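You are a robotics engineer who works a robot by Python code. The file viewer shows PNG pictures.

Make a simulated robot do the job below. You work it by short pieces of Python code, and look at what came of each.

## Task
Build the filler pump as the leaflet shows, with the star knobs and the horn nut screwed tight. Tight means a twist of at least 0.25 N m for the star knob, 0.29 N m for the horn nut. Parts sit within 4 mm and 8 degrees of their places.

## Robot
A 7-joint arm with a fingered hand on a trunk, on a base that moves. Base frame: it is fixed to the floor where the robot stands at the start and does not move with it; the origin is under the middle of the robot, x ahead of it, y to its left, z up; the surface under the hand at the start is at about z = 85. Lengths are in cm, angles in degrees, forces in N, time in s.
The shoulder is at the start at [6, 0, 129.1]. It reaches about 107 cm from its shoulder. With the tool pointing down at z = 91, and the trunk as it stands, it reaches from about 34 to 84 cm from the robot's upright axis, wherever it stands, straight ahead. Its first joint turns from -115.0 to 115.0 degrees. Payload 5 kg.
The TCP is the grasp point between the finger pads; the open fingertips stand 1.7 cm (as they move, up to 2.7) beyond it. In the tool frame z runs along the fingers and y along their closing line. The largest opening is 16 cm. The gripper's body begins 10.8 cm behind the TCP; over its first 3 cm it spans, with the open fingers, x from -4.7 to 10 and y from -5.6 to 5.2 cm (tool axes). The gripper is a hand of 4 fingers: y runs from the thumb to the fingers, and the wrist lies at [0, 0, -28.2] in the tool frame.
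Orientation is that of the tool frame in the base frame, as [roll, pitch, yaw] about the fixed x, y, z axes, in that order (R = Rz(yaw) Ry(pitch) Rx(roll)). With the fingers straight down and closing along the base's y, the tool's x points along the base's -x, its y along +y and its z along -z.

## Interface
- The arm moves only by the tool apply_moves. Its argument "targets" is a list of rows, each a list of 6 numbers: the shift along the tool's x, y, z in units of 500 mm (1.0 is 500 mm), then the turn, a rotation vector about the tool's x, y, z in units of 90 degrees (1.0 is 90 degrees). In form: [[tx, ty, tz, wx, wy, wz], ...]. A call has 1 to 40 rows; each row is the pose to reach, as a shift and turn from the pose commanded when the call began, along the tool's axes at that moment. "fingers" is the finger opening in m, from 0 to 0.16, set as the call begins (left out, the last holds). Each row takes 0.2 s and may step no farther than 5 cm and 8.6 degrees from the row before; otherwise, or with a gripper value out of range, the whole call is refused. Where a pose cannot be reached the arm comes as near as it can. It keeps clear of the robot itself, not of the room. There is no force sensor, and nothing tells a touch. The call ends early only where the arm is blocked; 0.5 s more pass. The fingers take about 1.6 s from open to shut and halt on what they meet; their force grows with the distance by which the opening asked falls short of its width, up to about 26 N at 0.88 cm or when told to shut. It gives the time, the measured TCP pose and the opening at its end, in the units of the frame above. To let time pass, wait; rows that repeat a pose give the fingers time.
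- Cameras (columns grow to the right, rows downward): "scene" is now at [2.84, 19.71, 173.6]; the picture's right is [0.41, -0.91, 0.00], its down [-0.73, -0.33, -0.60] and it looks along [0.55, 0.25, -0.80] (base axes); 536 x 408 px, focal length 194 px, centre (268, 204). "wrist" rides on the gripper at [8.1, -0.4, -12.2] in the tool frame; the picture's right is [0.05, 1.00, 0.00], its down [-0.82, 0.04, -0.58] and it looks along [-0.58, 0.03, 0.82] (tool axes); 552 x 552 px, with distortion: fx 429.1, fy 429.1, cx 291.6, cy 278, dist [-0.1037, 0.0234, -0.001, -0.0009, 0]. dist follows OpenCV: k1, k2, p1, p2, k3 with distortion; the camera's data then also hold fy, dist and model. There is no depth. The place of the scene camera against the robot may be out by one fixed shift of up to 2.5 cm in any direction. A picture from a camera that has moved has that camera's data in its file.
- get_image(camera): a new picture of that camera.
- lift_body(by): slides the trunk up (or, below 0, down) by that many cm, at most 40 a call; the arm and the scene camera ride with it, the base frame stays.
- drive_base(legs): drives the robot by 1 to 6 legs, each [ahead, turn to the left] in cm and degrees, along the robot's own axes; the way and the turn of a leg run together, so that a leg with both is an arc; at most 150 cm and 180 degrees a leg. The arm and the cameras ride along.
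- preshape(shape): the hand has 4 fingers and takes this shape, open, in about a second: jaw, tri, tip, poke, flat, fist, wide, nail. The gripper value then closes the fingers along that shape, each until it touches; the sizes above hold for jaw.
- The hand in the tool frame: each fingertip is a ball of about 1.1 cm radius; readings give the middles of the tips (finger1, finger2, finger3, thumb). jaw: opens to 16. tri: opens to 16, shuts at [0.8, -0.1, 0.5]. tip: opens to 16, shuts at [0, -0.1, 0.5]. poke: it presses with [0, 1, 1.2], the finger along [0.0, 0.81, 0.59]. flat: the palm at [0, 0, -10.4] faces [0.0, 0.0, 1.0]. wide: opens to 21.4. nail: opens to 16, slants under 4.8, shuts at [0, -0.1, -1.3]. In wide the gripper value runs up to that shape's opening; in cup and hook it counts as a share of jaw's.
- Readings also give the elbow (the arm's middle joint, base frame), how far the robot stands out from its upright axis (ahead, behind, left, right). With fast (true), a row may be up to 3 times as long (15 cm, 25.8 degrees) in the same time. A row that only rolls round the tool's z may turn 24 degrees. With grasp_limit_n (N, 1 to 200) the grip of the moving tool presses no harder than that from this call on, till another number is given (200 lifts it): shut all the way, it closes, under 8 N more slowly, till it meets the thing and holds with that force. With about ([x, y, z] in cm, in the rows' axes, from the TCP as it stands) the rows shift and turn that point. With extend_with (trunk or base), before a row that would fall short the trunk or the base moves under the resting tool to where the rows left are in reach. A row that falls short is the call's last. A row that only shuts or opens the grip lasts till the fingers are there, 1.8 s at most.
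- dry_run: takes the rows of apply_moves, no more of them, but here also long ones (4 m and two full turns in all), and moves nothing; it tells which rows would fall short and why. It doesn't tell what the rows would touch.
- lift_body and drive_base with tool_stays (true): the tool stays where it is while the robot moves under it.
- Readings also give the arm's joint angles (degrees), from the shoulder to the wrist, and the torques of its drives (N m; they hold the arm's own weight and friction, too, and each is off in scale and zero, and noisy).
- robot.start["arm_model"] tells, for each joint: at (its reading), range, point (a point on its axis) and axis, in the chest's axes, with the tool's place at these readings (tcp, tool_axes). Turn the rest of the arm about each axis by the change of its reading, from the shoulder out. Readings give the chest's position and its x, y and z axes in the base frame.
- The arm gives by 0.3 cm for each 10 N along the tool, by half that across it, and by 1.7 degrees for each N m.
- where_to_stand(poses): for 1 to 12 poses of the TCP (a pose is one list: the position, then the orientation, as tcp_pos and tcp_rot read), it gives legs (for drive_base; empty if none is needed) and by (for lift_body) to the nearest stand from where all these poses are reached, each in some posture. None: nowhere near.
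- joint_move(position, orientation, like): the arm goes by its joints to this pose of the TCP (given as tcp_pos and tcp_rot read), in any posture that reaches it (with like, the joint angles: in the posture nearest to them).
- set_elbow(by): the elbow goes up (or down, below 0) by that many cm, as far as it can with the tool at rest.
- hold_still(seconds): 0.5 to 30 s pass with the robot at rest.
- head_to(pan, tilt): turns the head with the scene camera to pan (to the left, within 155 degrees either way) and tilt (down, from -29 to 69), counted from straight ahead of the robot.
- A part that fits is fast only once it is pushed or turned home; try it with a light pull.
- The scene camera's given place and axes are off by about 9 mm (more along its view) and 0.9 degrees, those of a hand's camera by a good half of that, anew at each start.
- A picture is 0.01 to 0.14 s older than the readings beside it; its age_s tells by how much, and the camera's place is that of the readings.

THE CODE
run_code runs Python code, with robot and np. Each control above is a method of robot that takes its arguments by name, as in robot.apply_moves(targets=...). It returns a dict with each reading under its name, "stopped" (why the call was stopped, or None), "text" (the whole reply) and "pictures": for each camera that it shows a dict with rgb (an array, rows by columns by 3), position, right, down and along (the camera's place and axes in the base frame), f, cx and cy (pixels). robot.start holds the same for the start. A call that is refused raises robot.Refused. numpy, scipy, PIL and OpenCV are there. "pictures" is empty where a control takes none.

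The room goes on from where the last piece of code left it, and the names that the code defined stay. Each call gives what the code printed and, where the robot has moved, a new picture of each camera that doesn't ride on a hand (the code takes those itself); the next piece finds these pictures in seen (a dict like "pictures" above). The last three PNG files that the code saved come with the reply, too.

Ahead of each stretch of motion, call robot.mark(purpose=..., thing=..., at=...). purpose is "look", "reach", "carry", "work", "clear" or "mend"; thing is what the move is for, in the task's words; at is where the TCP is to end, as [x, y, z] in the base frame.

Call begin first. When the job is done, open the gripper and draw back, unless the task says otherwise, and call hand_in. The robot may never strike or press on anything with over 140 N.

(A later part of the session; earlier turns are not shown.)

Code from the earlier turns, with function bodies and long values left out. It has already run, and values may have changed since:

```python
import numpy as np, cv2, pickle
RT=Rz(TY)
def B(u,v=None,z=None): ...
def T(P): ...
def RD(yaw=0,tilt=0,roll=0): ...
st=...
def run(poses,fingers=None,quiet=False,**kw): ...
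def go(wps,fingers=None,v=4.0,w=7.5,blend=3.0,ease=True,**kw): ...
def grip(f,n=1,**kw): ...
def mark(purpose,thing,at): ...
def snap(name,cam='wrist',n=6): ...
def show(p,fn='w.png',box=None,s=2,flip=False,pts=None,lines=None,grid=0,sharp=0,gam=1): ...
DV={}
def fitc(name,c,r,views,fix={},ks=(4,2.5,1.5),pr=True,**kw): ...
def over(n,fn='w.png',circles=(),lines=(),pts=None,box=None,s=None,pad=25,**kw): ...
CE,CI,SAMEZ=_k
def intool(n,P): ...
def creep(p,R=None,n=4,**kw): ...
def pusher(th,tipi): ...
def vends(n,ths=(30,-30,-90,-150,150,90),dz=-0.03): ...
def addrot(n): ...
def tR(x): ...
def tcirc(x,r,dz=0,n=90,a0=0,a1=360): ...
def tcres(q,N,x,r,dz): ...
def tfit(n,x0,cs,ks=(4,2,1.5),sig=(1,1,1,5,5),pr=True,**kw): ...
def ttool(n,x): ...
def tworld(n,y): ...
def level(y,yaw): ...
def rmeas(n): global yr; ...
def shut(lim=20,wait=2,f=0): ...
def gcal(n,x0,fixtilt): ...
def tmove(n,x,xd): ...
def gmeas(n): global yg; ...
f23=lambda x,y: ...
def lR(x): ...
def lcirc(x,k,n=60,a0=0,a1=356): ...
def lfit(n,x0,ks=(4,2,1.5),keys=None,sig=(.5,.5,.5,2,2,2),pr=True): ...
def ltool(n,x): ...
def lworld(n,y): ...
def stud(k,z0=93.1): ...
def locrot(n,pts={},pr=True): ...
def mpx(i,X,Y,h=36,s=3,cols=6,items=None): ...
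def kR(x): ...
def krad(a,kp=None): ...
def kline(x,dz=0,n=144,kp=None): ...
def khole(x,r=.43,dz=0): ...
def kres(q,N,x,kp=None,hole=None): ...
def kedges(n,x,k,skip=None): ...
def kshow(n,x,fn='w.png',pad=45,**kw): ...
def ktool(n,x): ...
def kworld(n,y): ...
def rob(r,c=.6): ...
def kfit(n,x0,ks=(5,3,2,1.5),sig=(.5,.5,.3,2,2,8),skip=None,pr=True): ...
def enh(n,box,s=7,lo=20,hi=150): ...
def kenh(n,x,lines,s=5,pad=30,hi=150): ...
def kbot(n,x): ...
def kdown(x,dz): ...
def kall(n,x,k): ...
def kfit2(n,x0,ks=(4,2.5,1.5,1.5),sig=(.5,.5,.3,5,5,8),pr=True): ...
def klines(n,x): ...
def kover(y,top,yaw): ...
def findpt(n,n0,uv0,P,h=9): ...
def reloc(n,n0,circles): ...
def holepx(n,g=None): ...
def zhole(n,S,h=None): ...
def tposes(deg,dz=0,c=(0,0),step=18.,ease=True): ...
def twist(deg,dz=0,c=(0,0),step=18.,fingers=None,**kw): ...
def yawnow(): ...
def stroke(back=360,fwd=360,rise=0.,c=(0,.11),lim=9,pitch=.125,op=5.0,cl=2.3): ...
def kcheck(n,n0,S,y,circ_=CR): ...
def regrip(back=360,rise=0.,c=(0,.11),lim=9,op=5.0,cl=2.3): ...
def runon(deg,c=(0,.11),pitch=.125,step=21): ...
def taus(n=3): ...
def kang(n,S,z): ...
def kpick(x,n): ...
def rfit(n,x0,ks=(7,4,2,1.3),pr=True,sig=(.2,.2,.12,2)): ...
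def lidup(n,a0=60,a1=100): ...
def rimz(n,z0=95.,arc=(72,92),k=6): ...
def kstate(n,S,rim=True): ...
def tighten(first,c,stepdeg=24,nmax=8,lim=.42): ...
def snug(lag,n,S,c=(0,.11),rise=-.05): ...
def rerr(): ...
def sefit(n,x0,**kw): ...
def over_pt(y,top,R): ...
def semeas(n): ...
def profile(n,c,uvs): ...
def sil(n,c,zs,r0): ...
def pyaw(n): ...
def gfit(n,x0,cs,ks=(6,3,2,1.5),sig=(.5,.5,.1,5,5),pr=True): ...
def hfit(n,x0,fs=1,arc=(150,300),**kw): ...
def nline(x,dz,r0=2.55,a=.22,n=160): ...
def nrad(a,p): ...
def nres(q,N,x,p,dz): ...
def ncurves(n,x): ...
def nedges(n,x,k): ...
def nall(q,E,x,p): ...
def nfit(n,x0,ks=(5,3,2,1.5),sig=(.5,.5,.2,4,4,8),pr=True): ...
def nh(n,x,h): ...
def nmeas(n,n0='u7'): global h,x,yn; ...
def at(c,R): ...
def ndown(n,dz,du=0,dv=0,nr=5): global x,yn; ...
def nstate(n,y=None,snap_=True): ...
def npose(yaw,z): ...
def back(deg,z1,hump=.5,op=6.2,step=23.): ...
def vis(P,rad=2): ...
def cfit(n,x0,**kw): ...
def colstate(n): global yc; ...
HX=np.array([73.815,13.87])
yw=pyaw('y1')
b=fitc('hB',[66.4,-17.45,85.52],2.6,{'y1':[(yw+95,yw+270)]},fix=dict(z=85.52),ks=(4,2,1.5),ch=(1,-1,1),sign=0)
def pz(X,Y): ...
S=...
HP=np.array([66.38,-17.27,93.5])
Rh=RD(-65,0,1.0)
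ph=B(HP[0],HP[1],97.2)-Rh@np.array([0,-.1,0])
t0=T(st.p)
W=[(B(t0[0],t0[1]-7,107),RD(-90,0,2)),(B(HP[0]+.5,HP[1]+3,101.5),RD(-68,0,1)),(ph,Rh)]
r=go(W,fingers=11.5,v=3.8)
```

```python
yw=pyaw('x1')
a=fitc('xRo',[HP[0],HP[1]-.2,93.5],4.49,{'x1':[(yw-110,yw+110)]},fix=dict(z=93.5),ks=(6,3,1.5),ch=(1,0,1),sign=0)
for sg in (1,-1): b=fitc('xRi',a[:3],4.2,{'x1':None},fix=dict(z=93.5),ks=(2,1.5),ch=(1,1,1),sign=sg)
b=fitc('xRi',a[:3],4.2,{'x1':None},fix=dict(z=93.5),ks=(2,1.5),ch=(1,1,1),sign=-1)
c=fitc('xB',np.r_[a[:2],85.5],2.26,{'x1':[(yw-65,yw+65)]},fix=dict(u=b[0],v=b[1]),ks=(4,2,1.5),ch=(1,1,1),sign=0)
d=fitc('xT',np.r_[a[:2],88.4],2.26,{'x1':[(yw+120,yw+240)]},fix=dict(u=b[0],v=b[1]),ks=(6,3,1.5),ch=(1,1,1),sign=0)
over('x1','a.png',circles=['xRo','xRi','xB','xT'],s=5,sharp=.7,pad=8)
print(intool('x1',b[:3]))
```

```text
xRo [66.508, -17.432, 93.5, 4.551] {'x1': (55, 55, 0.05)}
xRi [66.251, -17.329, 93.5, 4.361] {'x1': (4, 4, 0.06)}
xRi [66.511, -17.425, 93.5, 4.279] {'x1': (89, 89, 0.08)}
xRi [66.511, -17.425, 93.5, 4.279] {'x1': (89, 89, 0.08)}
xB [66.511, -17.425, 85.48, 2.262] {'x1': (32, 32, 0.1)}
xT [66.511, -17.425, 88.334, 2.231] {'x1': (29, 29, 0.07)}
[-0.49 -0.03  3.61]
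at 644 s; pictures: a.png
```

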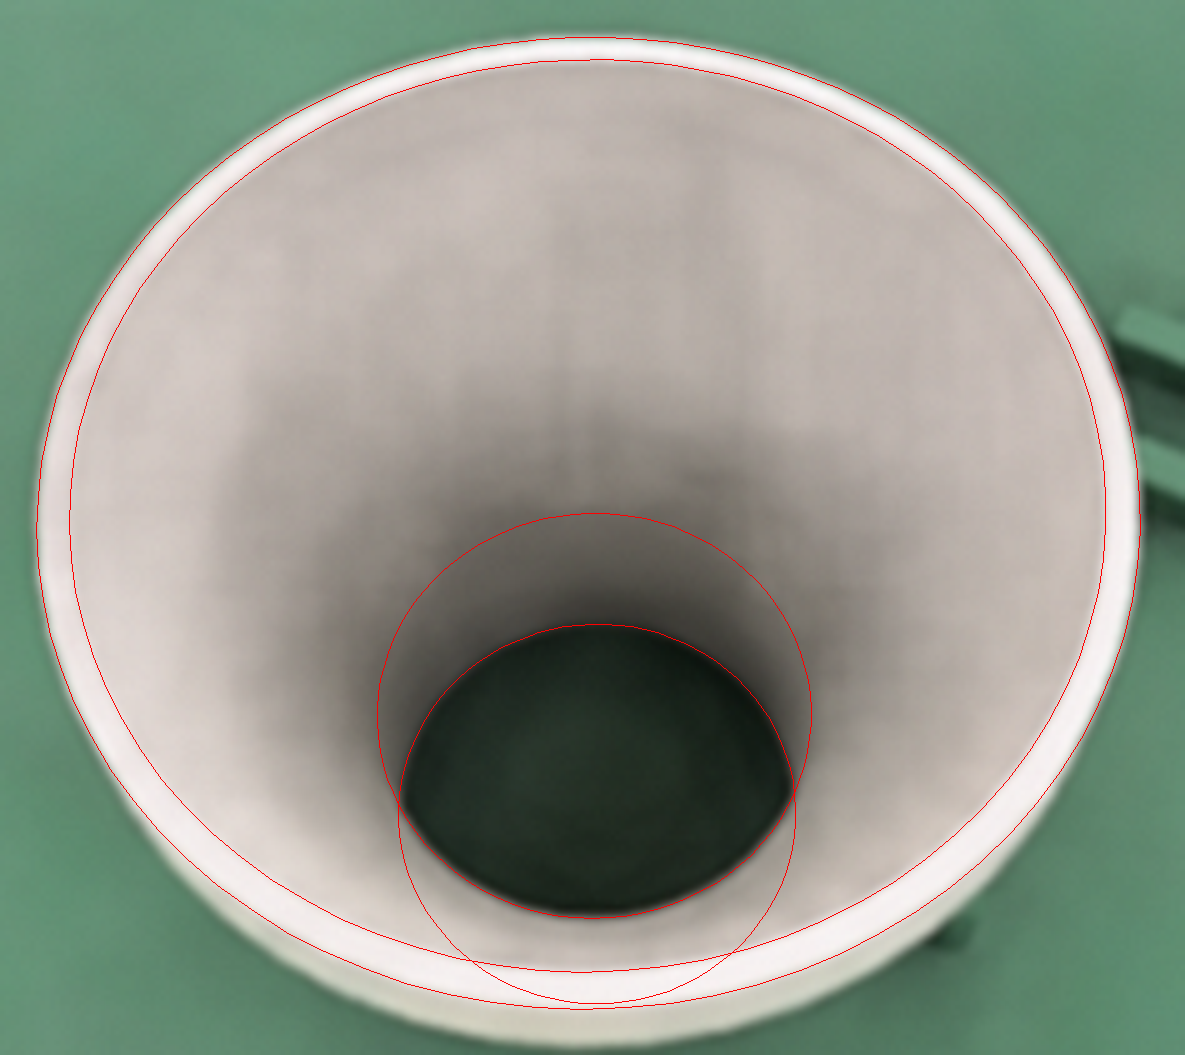

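```python
HRO,HRI,HH,HB,HTz=4.51,4.24,8.0,2.25,5.15
def pfit(n,x0,bore=True,**kw):
    cs=[(HRO,0,[(-45,45)],dict(ch=(1,0,1),sign=0)),(HRI,0,None,dict(ch=(1,1,1),sign=-1))]
    if bore: cs+=[(HB,-HH,[(-60,60)],dict(sign=0)),(2.22,-HTz,[(130,230)],dict(sign=0))]
    return gfit(n,x0,cs,**kw)
x=pfit('x1',np.r_[66.48,-17.36,93.6,0,0],sig=(.5,.5,.3,.3,.3),ks=(3,2,1.5)); yh=ttool('x1',x); print(yh)
pg=np.array(st.last['tcp_pos'])+st.R@np.array([yh[0][0],yh[0][1]+.05,yh[0][2]+.05])
mark('reach','hopper',pg)
r=go([(pg,st.R)],fingers=10.4,v=2.0)
snap('x2'); x=pfit('x2',x,sig=(.5,.5,.3,.3,.3)); yh=ttool('x2',x); print(yh, r['fingertips'])
over('x2','a.png',lines=[tcirc(x,HRO),tcirc(x,HRI),tcirc(x,HB,-HH)],box=(0,0,552,552),s=2.2,sharp=.7)
```

```text
fit x1 [66.477, -17.364, 93.625, -0.123, -0.003] [(22, 0.05), (89, 0.13), (30, 0.07), (25, 0.08)]
(array([-0.42, -0.04,  3.49]), array([ 0.  ,  0.01, -1.  ]))
t=644.9 T [ 66.51 -17.48  93.41] err [-0.11  0.03 -0.07] rot err [-0.04  0.31 -0.1 ] w 10.27 stop None
   q [ 10.3  42.8 -11.3 111.8  10.7  31.2 -93.5] tau [  1.18 -25.23  -0.86  -6.7    0.09   0.02  -0.12]
fit x2 [66.363, -17.366, 93.403, -0.147, -0.003] [(22, 0.05), (81, 0.12), (30, 0.05), (25, 0.1)]
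(array([-0.08, -0.07, -0.14]), array([ 0.  ,  0.01, -1.  ])) [[2.98, 6.24, 0.47], [0.03, 6.2, 0.51], [-2.98, 6.22, 0.64], [-0.04, -6.46, 0.4]]
at 645 s; pictures: scene, a.png
```

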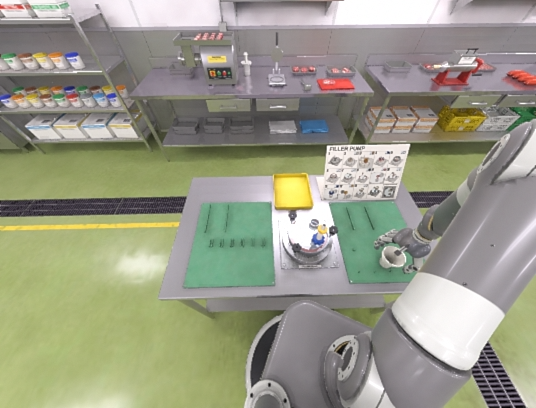

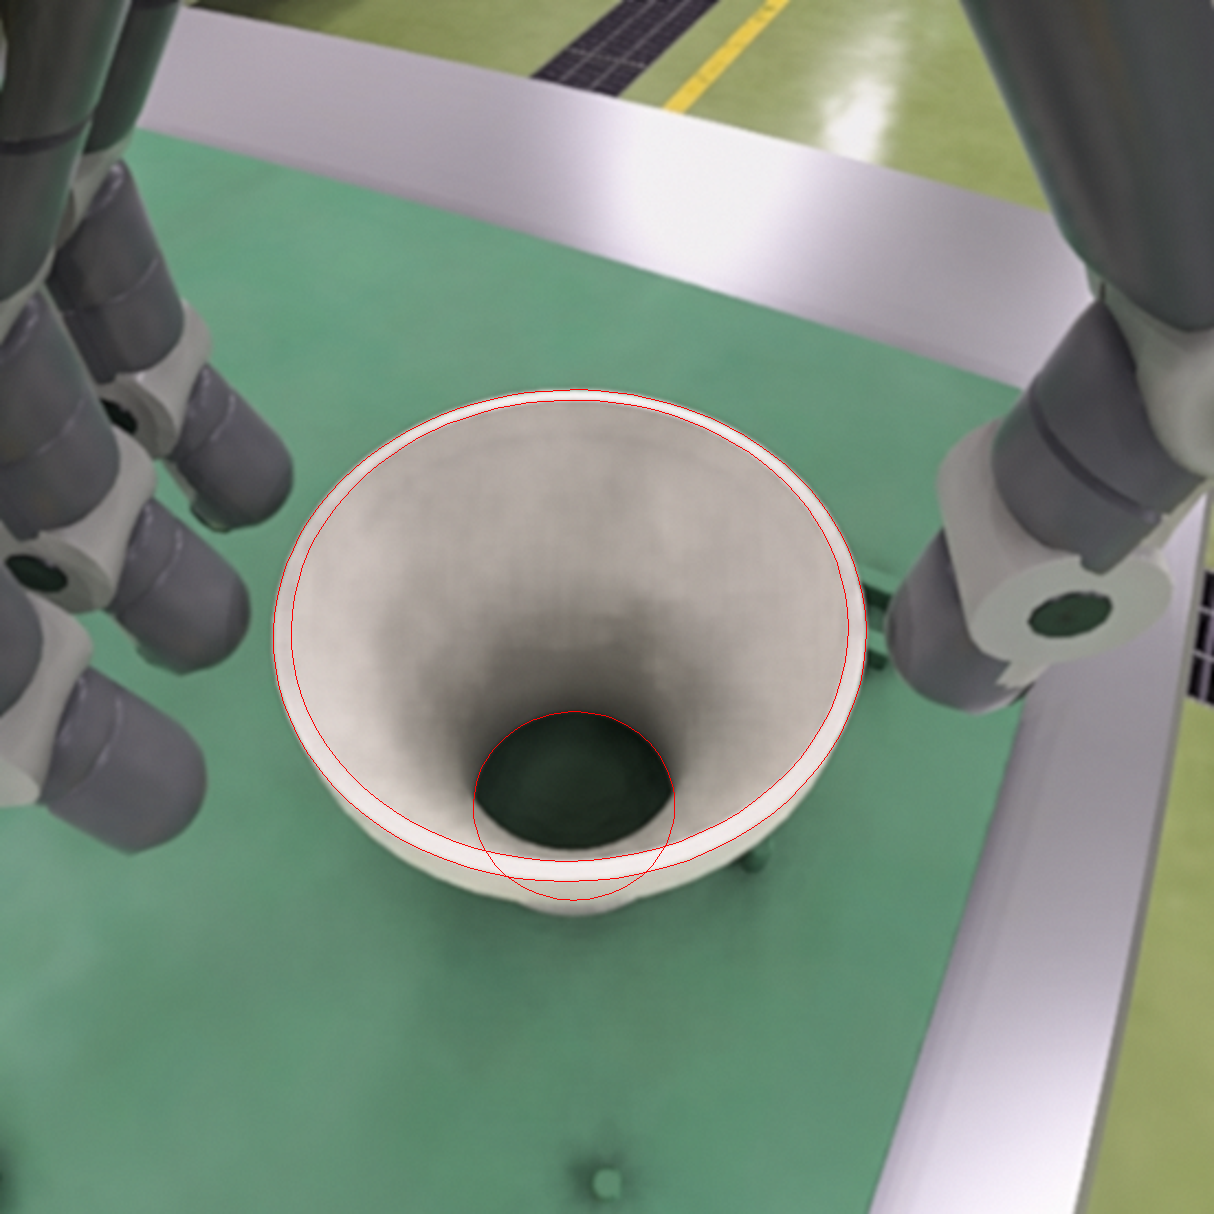

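```python
r=shut(12,wait=1,f=5.8)
snap('x3'); x=pfit('x3',x,sig=(.5,.5,.3,3,3)); yh=ttool('x3',x); print(yh)
mark('carry','hopper',B(82.3,13.88,105.5))
r=go([(st.p+[0,0,3.0],st.R)],v=1.5); print(r['fingertips'])
snap('x4'); x=pfit('x4',tworld('x4',yh),sig=(.5,.5,.3,3,3)); yh=ttool('x4',x); print(yh)
over('x4','a.png',lines=[tcirc(x,HRO),tcirc(x,HRI),tcirc(x,HB,-HH)],box=(0,0,552,552),s=2.2,sharp=.7)
```

```text
646.2 7.7 [[2.97, 4.26, 0.65], [-0.01, 5.11, 0.65], [-2.97, 4.4, 0.62], [0.02, -5.46, 0.39]]
646.7 7.69 [[2.95, 4.11, 0.61], [-0.01, 5.11, 0.65], [-3.07, 4.24, 0.57], [0.02, -5.46, 0.39]]
fit x3 [66.366, -17.376, 93.427, -0.479, 0.156] [(22, 0.05), (67, 0.12), (30, 0.06), (25, 0.08)]
(array([-0.1 , -0.05, -0.13]), array([ 0.01,  0.02, -1.  ]))
t=647.8 T [ 66.61 -17.37  96.58] err [-0.01  0.14  0.1 ] rot err [-0.18  0.14 -0.  ] w 7.69 stop None
   q [  9.4  39.2 -12.4 112.4   8.5  34.6 -93.3] tau [  0.33 -22.8   -2.58  -7.93  -0.15   0.15   0.  ]
[[2.95, 4.11, 0.61], [-0.01, 5.11, 0.65], [-3.07, 4.24, 0.57], [0.02, -5.46, 0.39]]
fit x4 [66.431, -17.581, 96.477, -0.929, 0.034] [(22, 0.07), (74, 0.18), (30, 0.21), (25, 0.25)]
(array([-0.09, -0.05, -0.13]), array([ 0.01,  0.02, -1.  ]))
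at 648 s; pictures: scene, a.png
```

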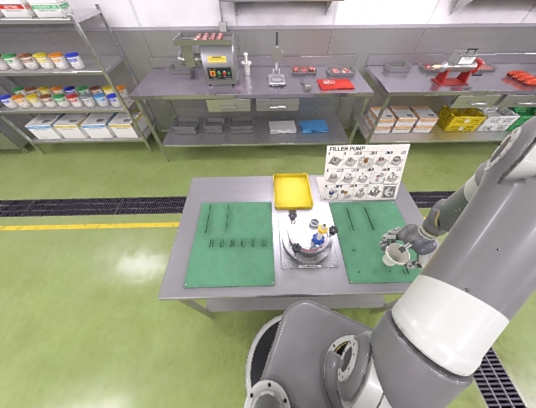

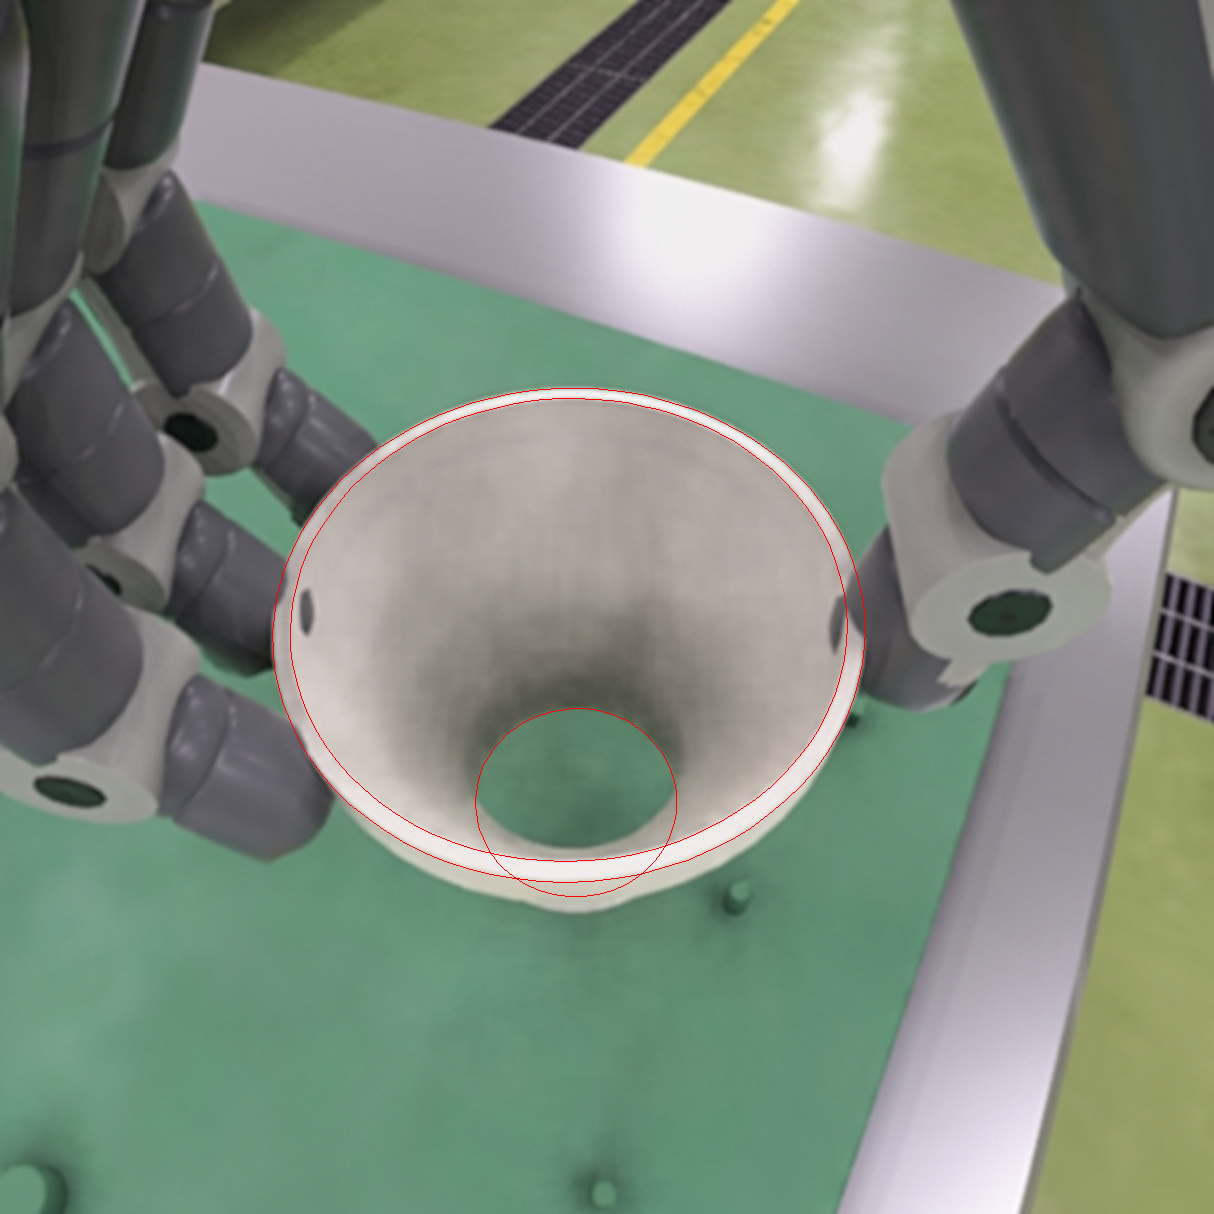

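```python
print(CI['inI'])
for n in ['y6','y7','y8','z3','z5','z7']:
    try:
        fitc('t1',[82.33,13.86,96.22],2.2,{n:None},fix=dict(z=96.22),ks=(3,2,1.5),ch=(1,1,1),sign=0)
        fitc('t2',[82.33,13.86,96.22],1.8,{n:None},fix=dict(z=96.22),ks=(3,2,1.5),ch=(1,1,1),sign=0)
    except Exception as e: print(n,e)
over('y6','a.png',circles=[np.r_[82.33,13.86,96.22,2.2],np.r_[82.33,13.86,96.22,1.8]],s=8,sharp=.7)
over('z3','b.png',circles=[np.r_[82.33,13.86,96.22,2.2],np.r_[82.33,13.86,96.22,1.8]],s=6,sharp=.7)
```

```text
[82.28 13.88 96.21  1.81]
t1 [82.402, 13.861, 96.22, 2.193] {'y6': (68, 80, 0.26)}
t2 [82.379, 13.842, 96.22, 1.825] {'y6': (89, 89, 0.22)}
t1 [82.422, 13.879, 96.22, 2.175] {'y7': (51, 60, 0.24)}
t2 [82.396, 13.835, 96.22, 1.828] {'y7': (62, 66, 0.11)}
t1 [82.414, 13.864, 96.22, 2.169] {'y8': (51, 62, 0.3)}
t2 [82.386, 13.813, 96.22, 1.838] {'y8': (61, 64, 0.13)}
t1 [82.356, 13.865, 96.22, 2.188] {'z3': (49, 52, 0.25)}
t2 [82.389, 13.874, 96.22, 1.824] {'z3': (51, 62, 0.24)}
t1 [82.328, 13.674, 96.22, 2.304] {'z5': (26, 36, 0.28)}
t2 [82.241, 13.832, 96.22, 1.761] {'z5': (33, 39, 0.46)}
t1 [82.245, 13.939, 96.22, 2.157] {'z7': (16, 17, 0.17)}
t2 [82.264, 13.993, 96.22, 1.738] {'z7': (21, 25, 0.34)}
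at 648 s; pictures: a.png, b.png
```

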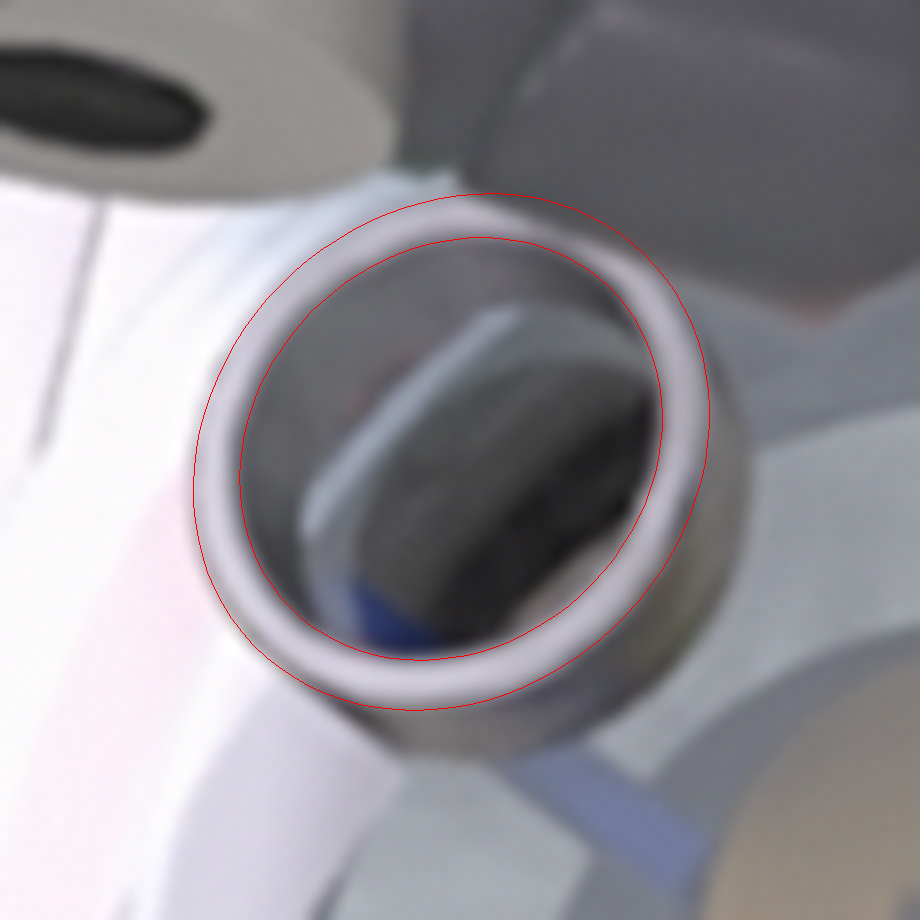

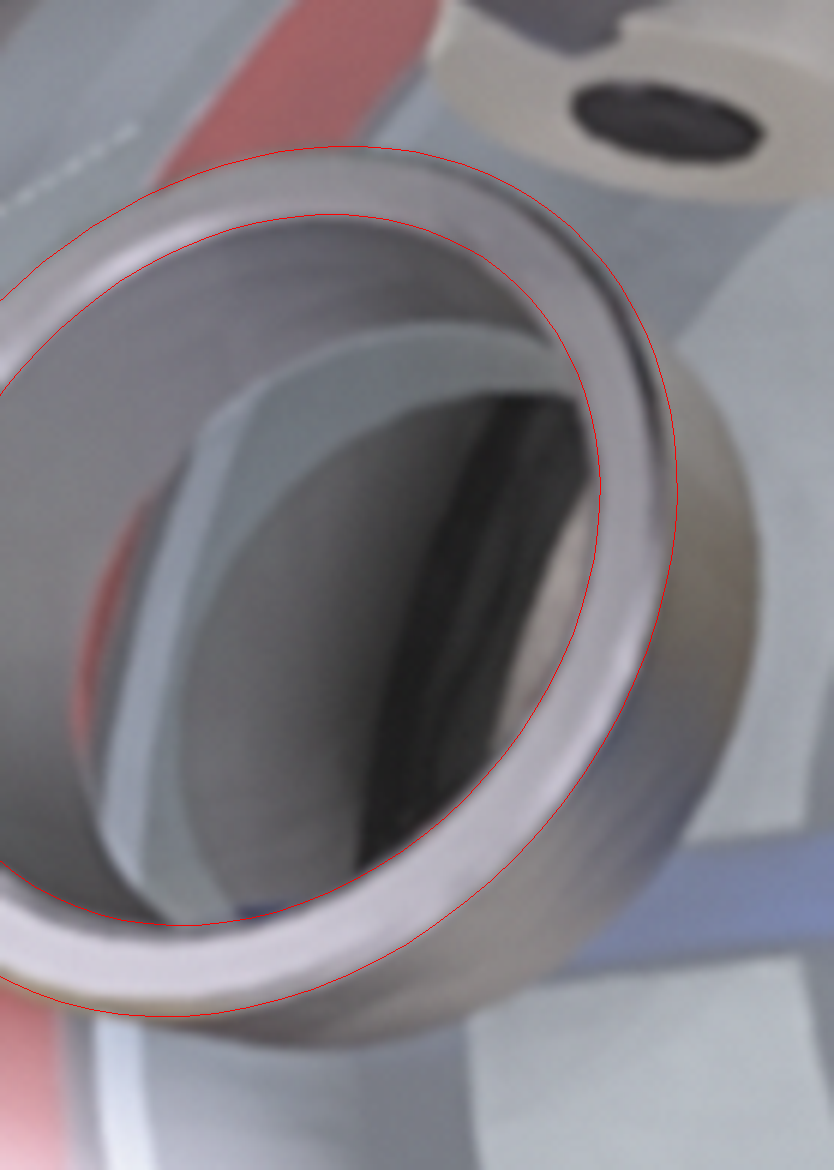

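```python
IN=np.array([82.38,13.86,96.22])
Rl=level(yh,0)
ph=over_pt(yh[0],IN+[0,0,HH+1.0],Rl)
mark('carry','hopper',ph)
t0=T(st.p)
W=[(B(70,-14,103),level(yh,-50)),(B(81.5,-1,107.5),level(yh,-8)),(B(82.9,11,107.3),Rl),(ph,Rl)]
r=go(W,v=3.5); print(r['fingertips'])
snap('x5'); x=pfit('x5',tworld('x5',yh),sig=(.5,.5,.3,3,3),bore=False); print(ttool('x5',x))
over('x5','a.png',lines=[tcirc(x,HRO),tcirc(x,HB,-HH)],circles=[np.r_[IN,2.2],np.r_[IN,1.8]],box=(0,0,552,552),s=2.2,sharp=.7)
show('x5','b.png',box=(215,100,385,270),s=6,flip=True,sharp=.7,gam=.8)
```

```text
t=651.1 T [ 82.29  14.14 104.95] err [-0.    0.23 -0.14] rot err [0.01 0.09 0.19] w 7.68 stop None
   q [ -18.4   30.7    2.8  108.7  -13.2   48.4 -106.8] tau [  0.96 -24.1    0.05  -9.78   0.11   0.07   0.11]
[[2.95, 4.11, 0.61], [-0.01, 5.11, 0.65], [-3.07, 4.24, 0.57], [0.02, -5.46, 0.39]]
fit x5 [82.391, 14.135, 104.86, -0.059, 1.872] [(22, 0.36), (35, 0.15)]
(array([-0.12, -0.06,  0.04]), array([-0.02,  0.02, -1.  ]))
at 651 s; pictures: scene, a.png, b.png
```

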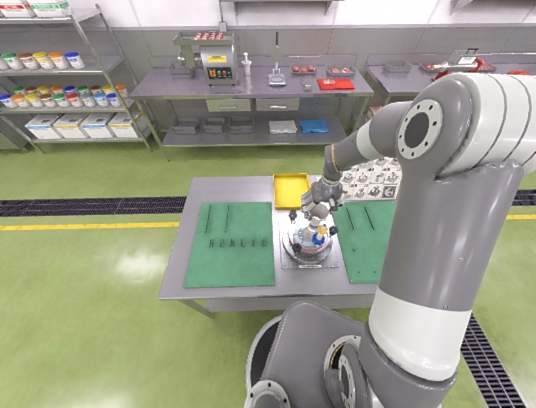

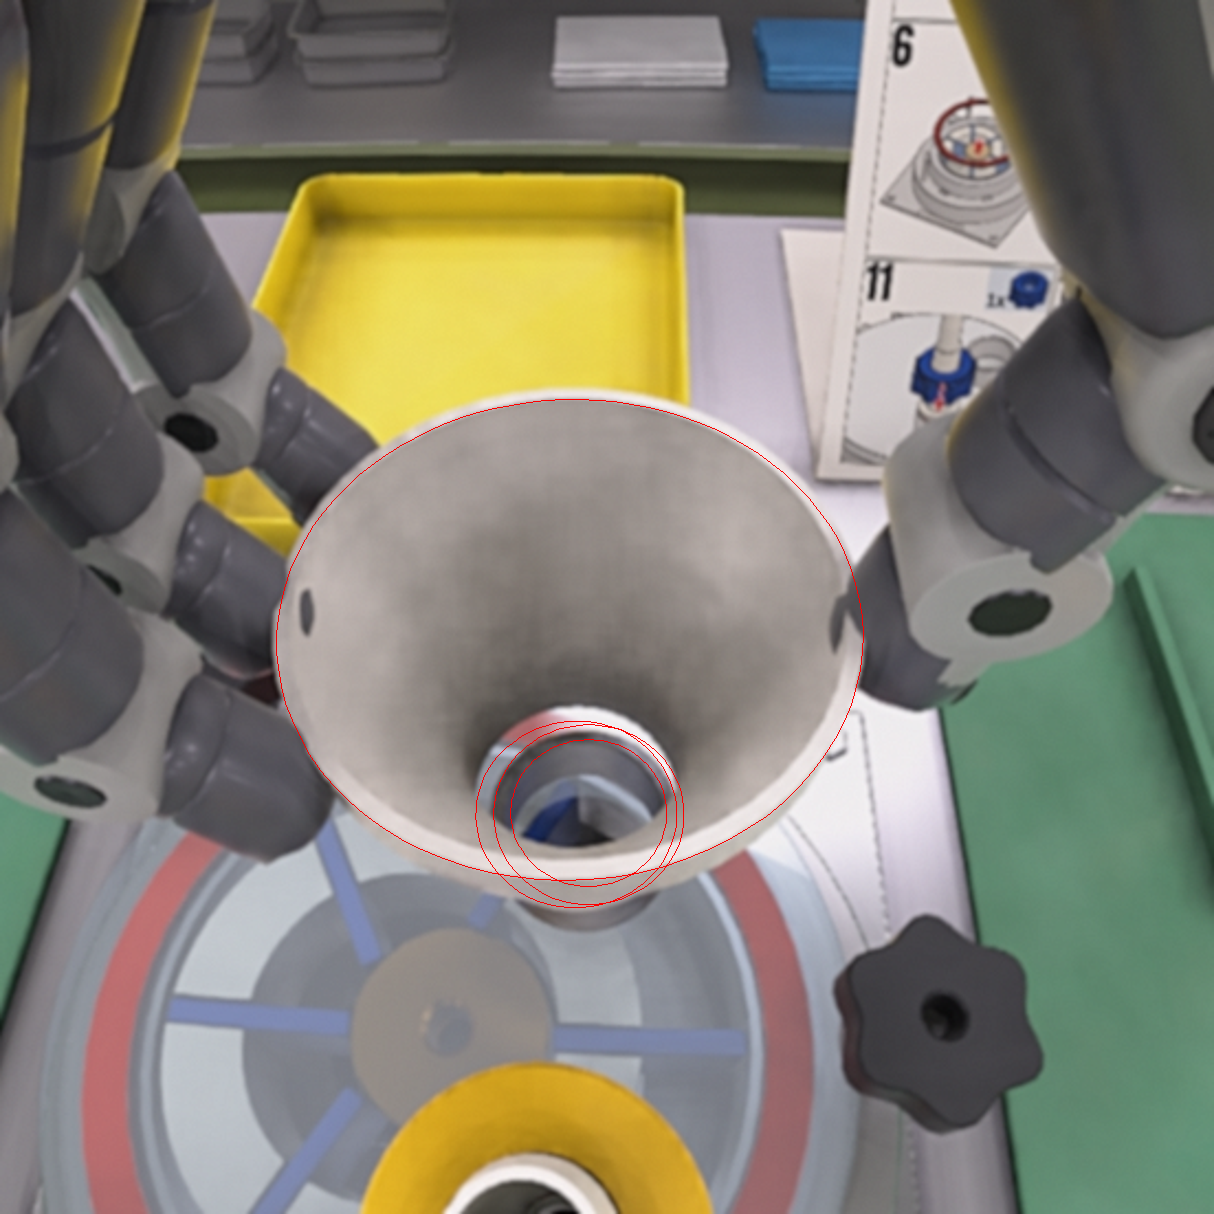

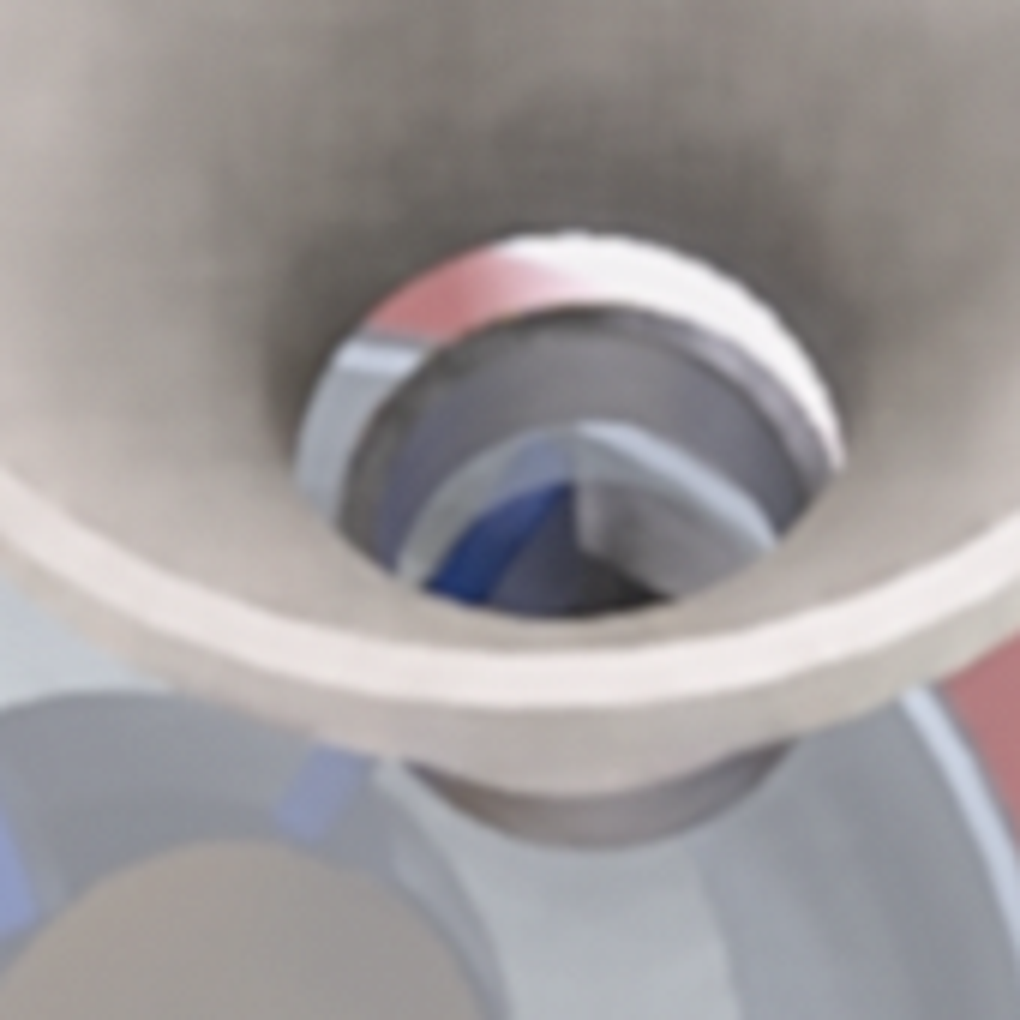

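```python
def pfit(n,x0,**kw):
    cs=[(HRI,0,[(-70,70),(110,250)],dict(ch=(1,1,1),sign=-1)),(HB,-HH,[(-60,60)],dict(sign=0)),(2.22,-HTz,[(135,225)],dict(sign=0))]
    return gfit(n,x0,cs,**kw)
def hopstate(n,snap_=True,fn='a.png'):
    global yh
    if snap_: snap(n)
    DV.pop(n,None)
    try: locrot(n,pr=True)
    except Exception as e: print('locrot',e)
    x=pfit(n,tworld(n,yh),sig=(.3,.3,.2,3,3),ks=(3,2,1.5)); y=ttool(n,x)
    bot=x[:3]-tR(x)[:,2]*HH
    xi=gfit(n,np.r_[IN,0,0],[(2.17,0,[(-60,70)],dict(sign=0)),(2.2,-2.02,[(150,210)],dict(sign=0))],sig=(.3,.3,.02,.1,.1),ks=(4,2,1.5))
    print('bottom',np.round(bot,2),'inlet',np.round(xi[:3],2),'diff',np.round(bot-xi[:3],2),'tilt',np.round(x[3:],2),'tool',np.round(y[0],2),np.round(y[1],3))
    over(n,fn,lines=[tcirc(x,HB,-HH),tcirc(x,2.56,-HH,a0=120,a1=240),tcirc(x,2.22,-HTz,a0=120,a1=240),tcirc(xi,2.17),tcirc(xi,2.2,-2.02,a0=120,a1=240)],s=7,pad=18,sharp=.7,gam=.8)
    return x,bot,xi,y
x,bot,xi,y=hopstate('x5',False)
```

```text
dv x5 [ 0.09 -0.15  0.06  0.01 -0.03  0.05]
fit x5 [82.461, 13.983, 105.073, -0.079, -0.028] [(64, 0.2), (30, 0.24), (22, 0.32)]
fit x5 [82.397, 13.812, 96.181, -0.0, -0.032] [(32, 0.29), (15, 0.21)]
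bottom [82.46 13.97 97.07] inlet [82.4  13.81 96.18] diff [0.07 0.16 0.89] tilt [-0.08 -0.03] tool [-0.1  -0.05 -0.12] [ 0.01  0.02 -1.  ]
at 651 s; pictures: a.png
```

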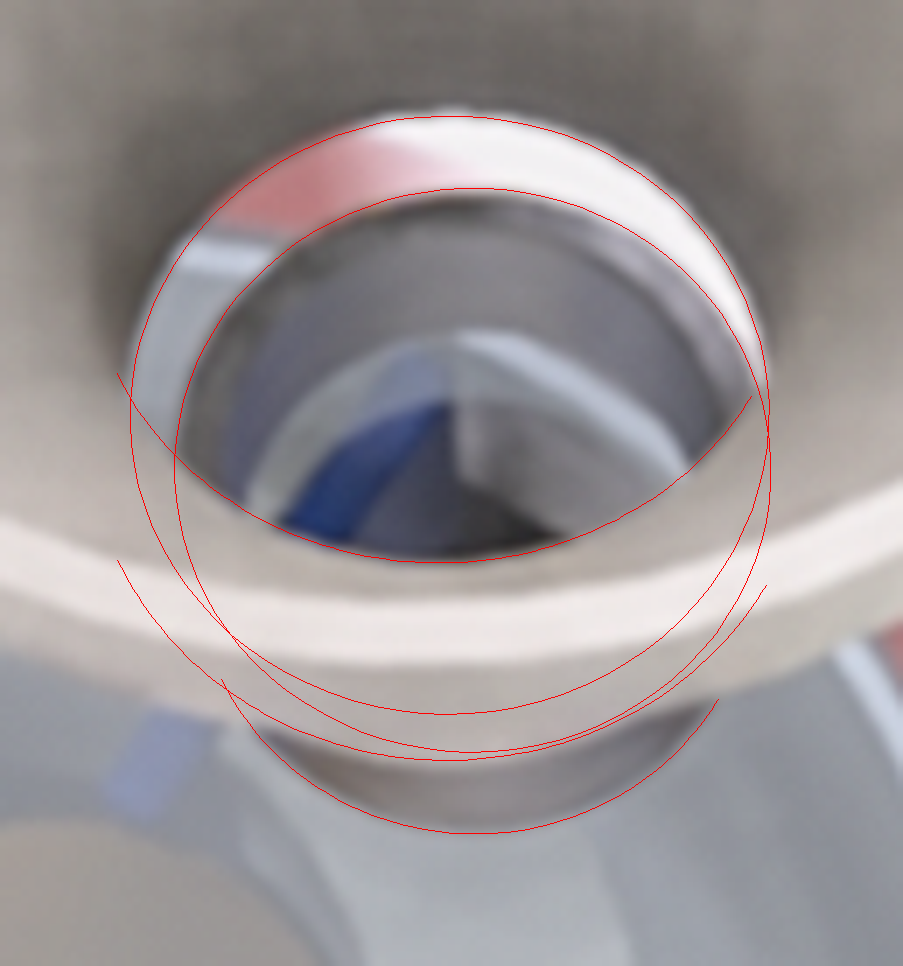

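```python
ph=st.p+RT@np.array([-.05,-.06,-.72])
mark('carry','hopper',ph)
creep(ph,n=3)
x,bot,xi,y=hopstate('x6')
```

```text
t=652.1 T [ 82.26  13.86 104.16] err [ 0.02  0.01 -0.21] rot err [0.01 0.09 0.09] w 7.68 stop None
   q [ -18.1   31.4    2.9  108.9  -12.9   47.2 -106.8] tau [ -0.46 -22.94  -0.37 -10.96  -0.01   0.02  -0.05]
dv x6 [ 0.07 -0.15 -0.01  0.02 -0.02  0.01]
fit x6 [82.255, 13.827, 104.359, 0.027, 0.605] [(64, 0.21), (30, 0.58), (22, 0.69)]
fit x6 [82.492, 13.845, 96.221, 0.0, 0.002] [(14, 0.17)]
bottom [82.17 13.83 96.36] inlet [82.49 13.85 96.22] diff [-0.32 -0.01  0.14] tilt [0.03 0.61] tool [-0.1  -0.06 -0.15] [ 0.    0.02 -1.  ]
at 652 s; pictures: scene, a.png
```

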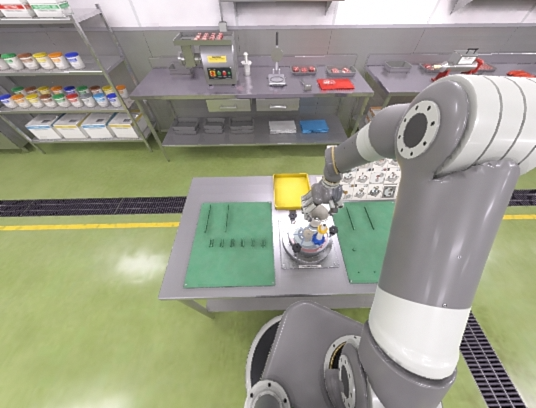

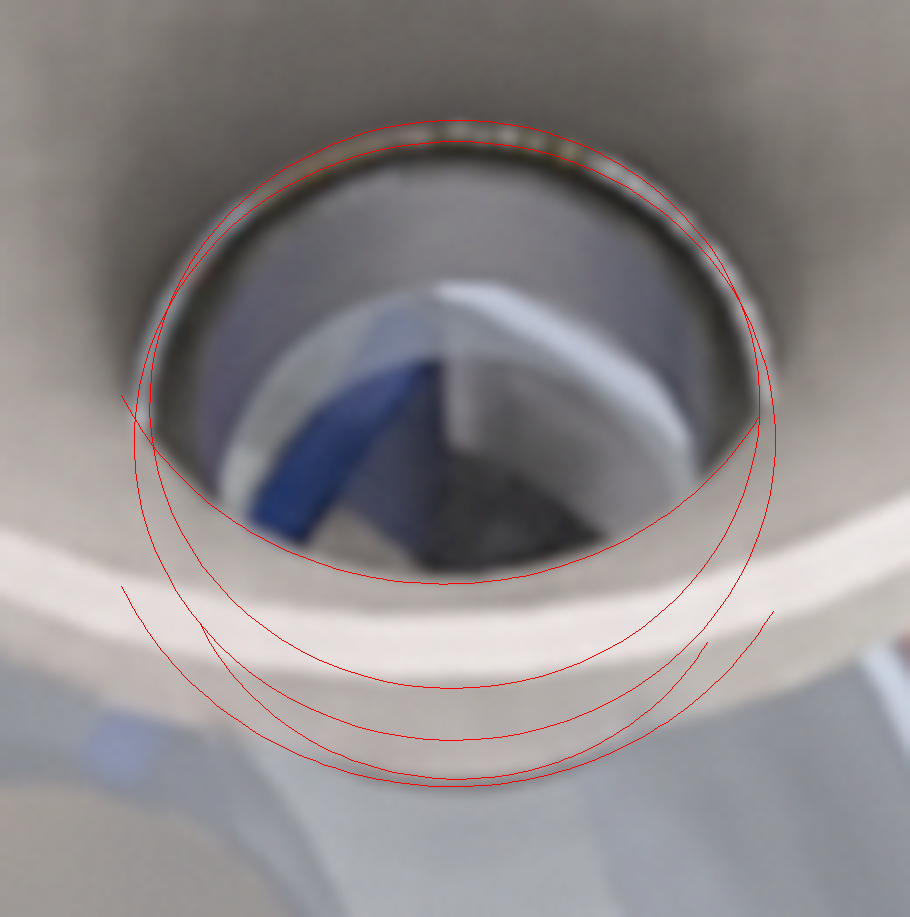

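```python
ph=st.p+np.array([0,0,-.7])
mark('carry','hopper',ph+[0,0,-1.4])
r=creep(ph,n=3); print(r['fingertips'])
snap('x7'); DV.pop('x7',None); locrot('x7')
def pfit2(n,x0,**kw):
    cs=[(HRI,0,[(-70,70),(110,250)],dict(ch=(1,1,1),sign=-1)),(2.22,-HTz,[(135,225)],dict(sign=0))]
    return gfit(n,x0,cs,**kw)
x=pfit2('x7',tworld('x7',yh),sig=(.3,.3,.2,3,3),ks=(3,2,1.5)); print(ttool('x7',x), x[:3]-tR(x)[:,2]*HH)
over('x7','a.png',lines=[tcirc(x,HRI),tcirc(x,2.56,-HH,a0=120,a1=240)],s=3.5,pad=25,sharp=.7,gam=.8)
```

```text
t=653.1 T [ 82.21  13.82 103.5 ] err [-0.03 -0.03 -0.17] rot err [0.01 0.09 0.09] w 7.68 stop None
   q [ -18.1   32.1    3.   109.   -12.7   46.3 -106.4] tau [  0.82 -23.63   0.64  -8.92   0.08   0.03  -0.04]
[[2.95, 4.11, 0.61], [-0.01, 5.11, 0.65], [-3.07, 4.24, 0.57], [0.02, -5.46, 0.39]]
dv x7 [-0.01  0.04 -0.02  0.04 -0.01  0.  ]
fit x7 [82.307, 13.811, 103.658, 0.037, -0.055] [(65, 0.09), (21, 0.18)]
(array([-0.1 , -0.06, -0.13]), array([ 0.01,  0.02, -1.  ])) [82.31 13.82 95.66]
at 653 s; pictures: scene, a.png
```

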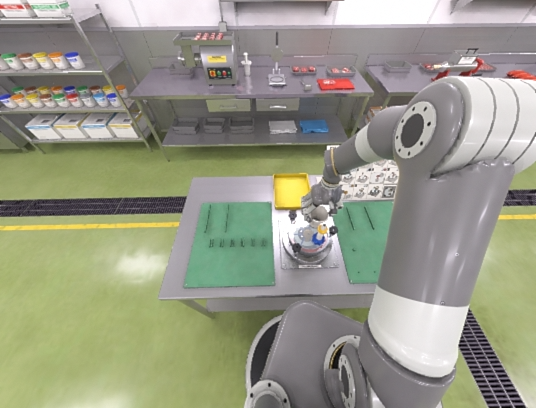

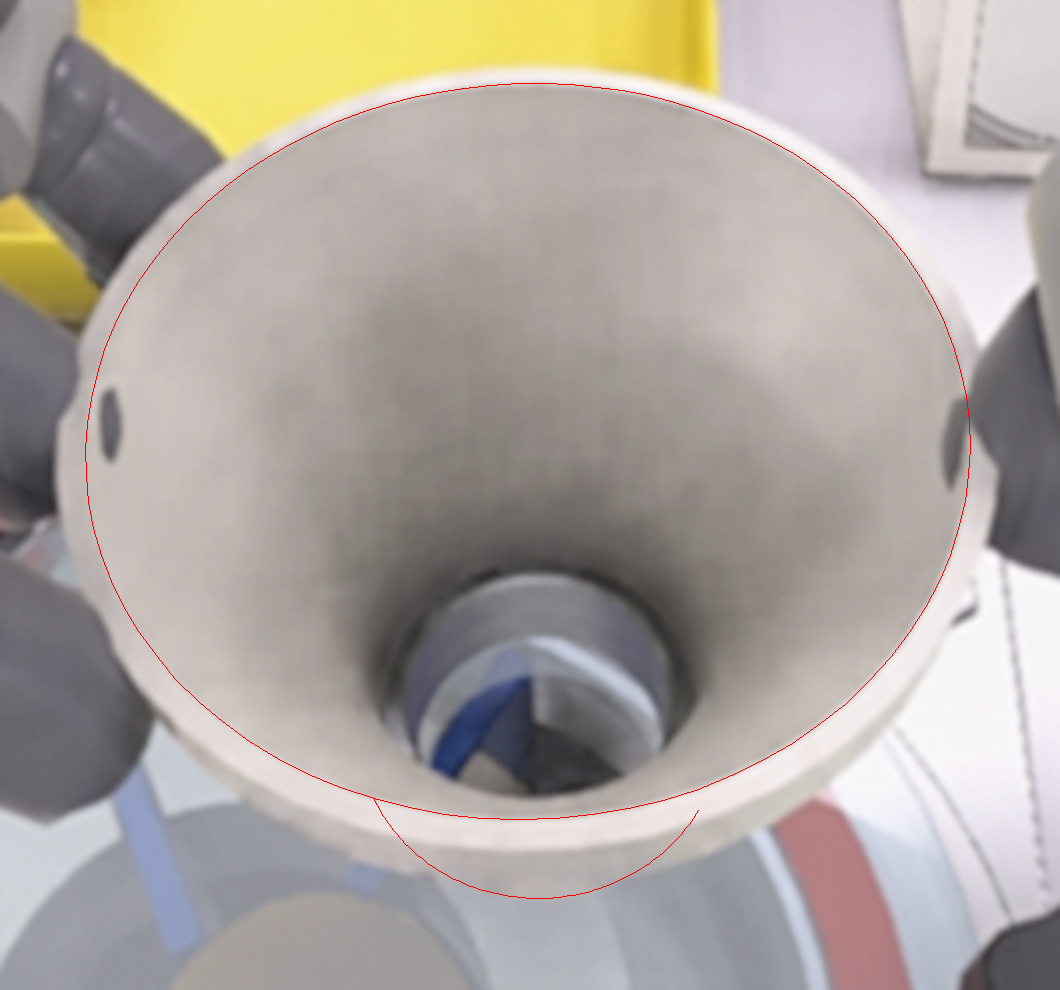

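```python
ph=st.p+RT@np.array([.03,.02,-1.9])
mark('carry','hopper',ph)
r=creep(ph,n=5); print(r['fingertips'])
snap('x8'); DV.pop('x8',None); locrot('x8')
x=pfit2('x8',tworld('x8',yh),sig=(.3,.3,.3,3,3),ks=(5,3,2,1.5)); print(ttool('x8',x), x[:3]-tR(x)[:,2]*HH)
over('x8','a.png',lines=[tcirc(x,HRI),tcirc(x,2.56,-HH,a0=120,a1=240)],box=(0,0,552,552),s=2.2,sharp=.7,gam=.8)
```

```text
t=654.2 T [ 82.24  13.9  102.05] err [-0.03  0.03  0.28] rot err [ 0.01 -0.11  0.09] w 7.64 stop None
   q [ -17.9   33.8    3.1  108.9  -12.4   44.2 -105.7] tau [  1.14 -16.96  -0.07  -6.74  -0.08  -0.65   0.  ]
[[2.95, 4.11, 0.61], [-0.01, 5.11, 0.65], [-3.07, 4.24, 0.57], [0.02, -5.46, 0.39]]
dv x8 [-0.02 -0.08  0.01  0.04  0.    0.01]
fit x8 [82.373, 13.809, 102.24, 0.426, -0.864] [(65, 0.29), (18, 0.48)]
(array([-0.13, -0.06, -0.16]), array([ 0.02,  0.02, -1.  ])) [82.49 13.87 94.24]
at 654 s; pictures: scene, a.png
```

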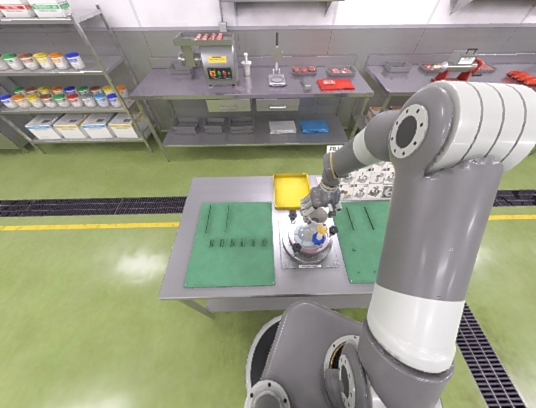

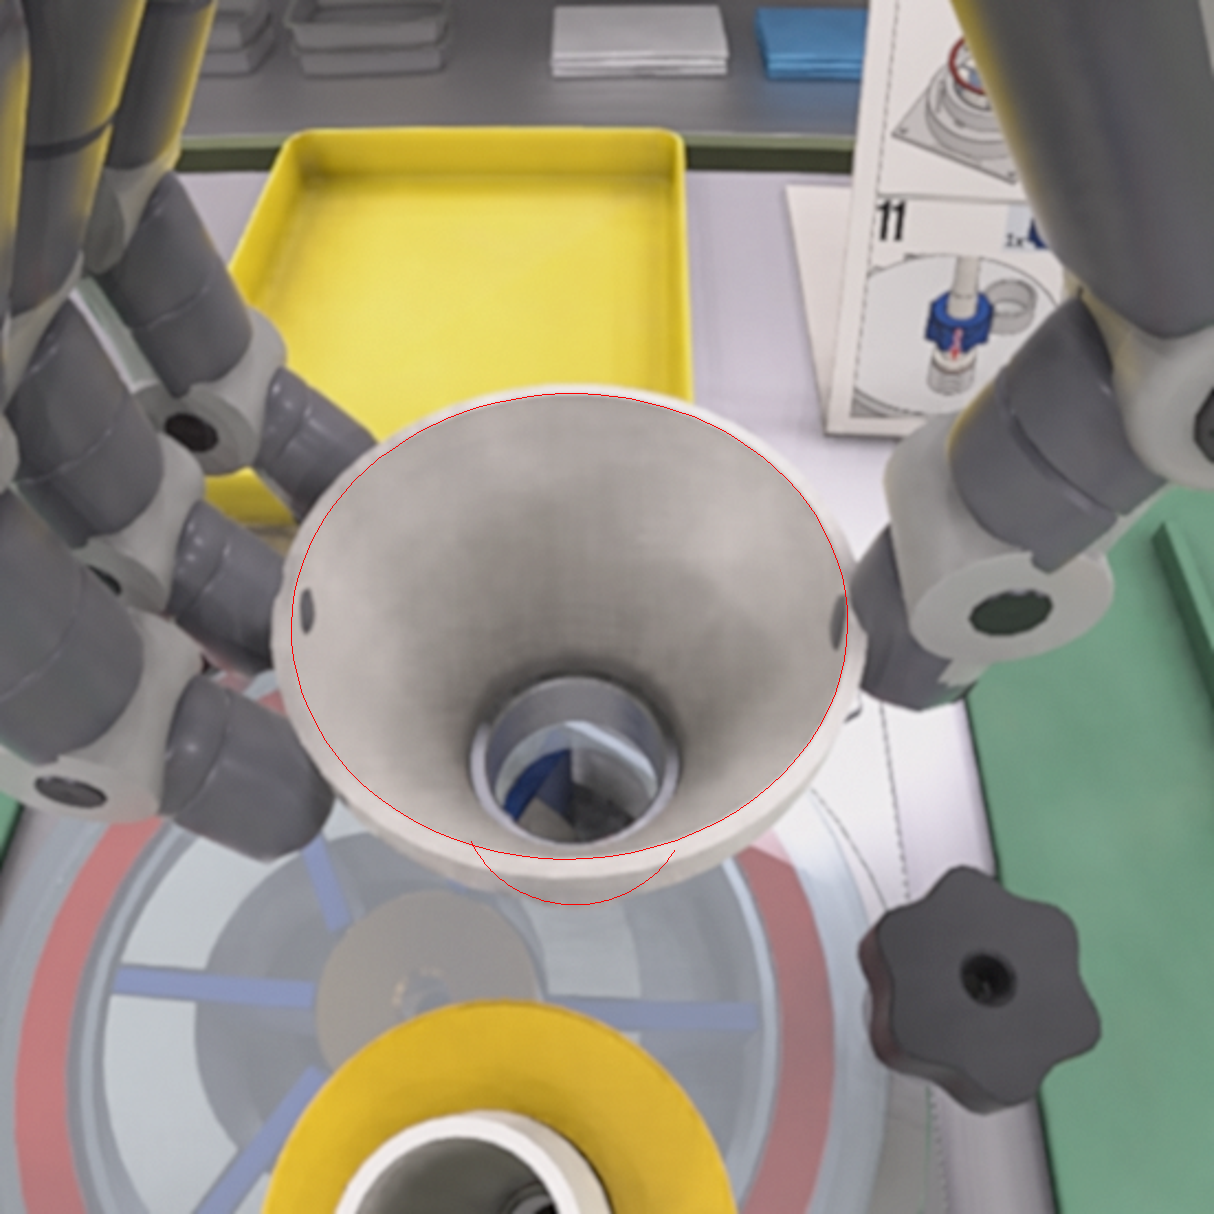

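```python
pe=B(68,13.9,122)
mark('clear','hopper',pe)
r=run([(st.p+[0,0,.35],st.R)],fingers=12.0,quiet=True)
r=grip(12.0,n=1,quiet=True); print(r['fingertips'])
t0=T(st.p)
r=go([(B(t0[0],t0[1],113),RD(0,0,1)),(B(78,13.9,118.5),RD(0,0,.5)),(pe,RD(0))],v=3.5)
snap('f1'); show('f1','a.png',flip=True,s=2.4,sharp=.6)
snap('f2',cam='scene'); show('f2','b.png',box=(170,130,450,310),s=4.5,sharp=.6)
```

```text
[[3.01, 7.03, 0.71], [-0.02, 6.96, 0.54], [-2.99, 6.97, 0.59], [-0.02, -7.26, 0.43]]
t=658.3 T [ 67.88  13.93 121.86] err [-0.12  0.03 -0.14] rot err [ 0.2 -0.3 -0.1] w 11.91 stop None
   q [ -17.3   -3.3    1.9  125.9  -18.    67.1 -114.5] tau [  0.74 -11.96  -0.31 -12.    -0.02   0.12  -0.15]
at 658 s; pictures: scene, a.png, b.png
```

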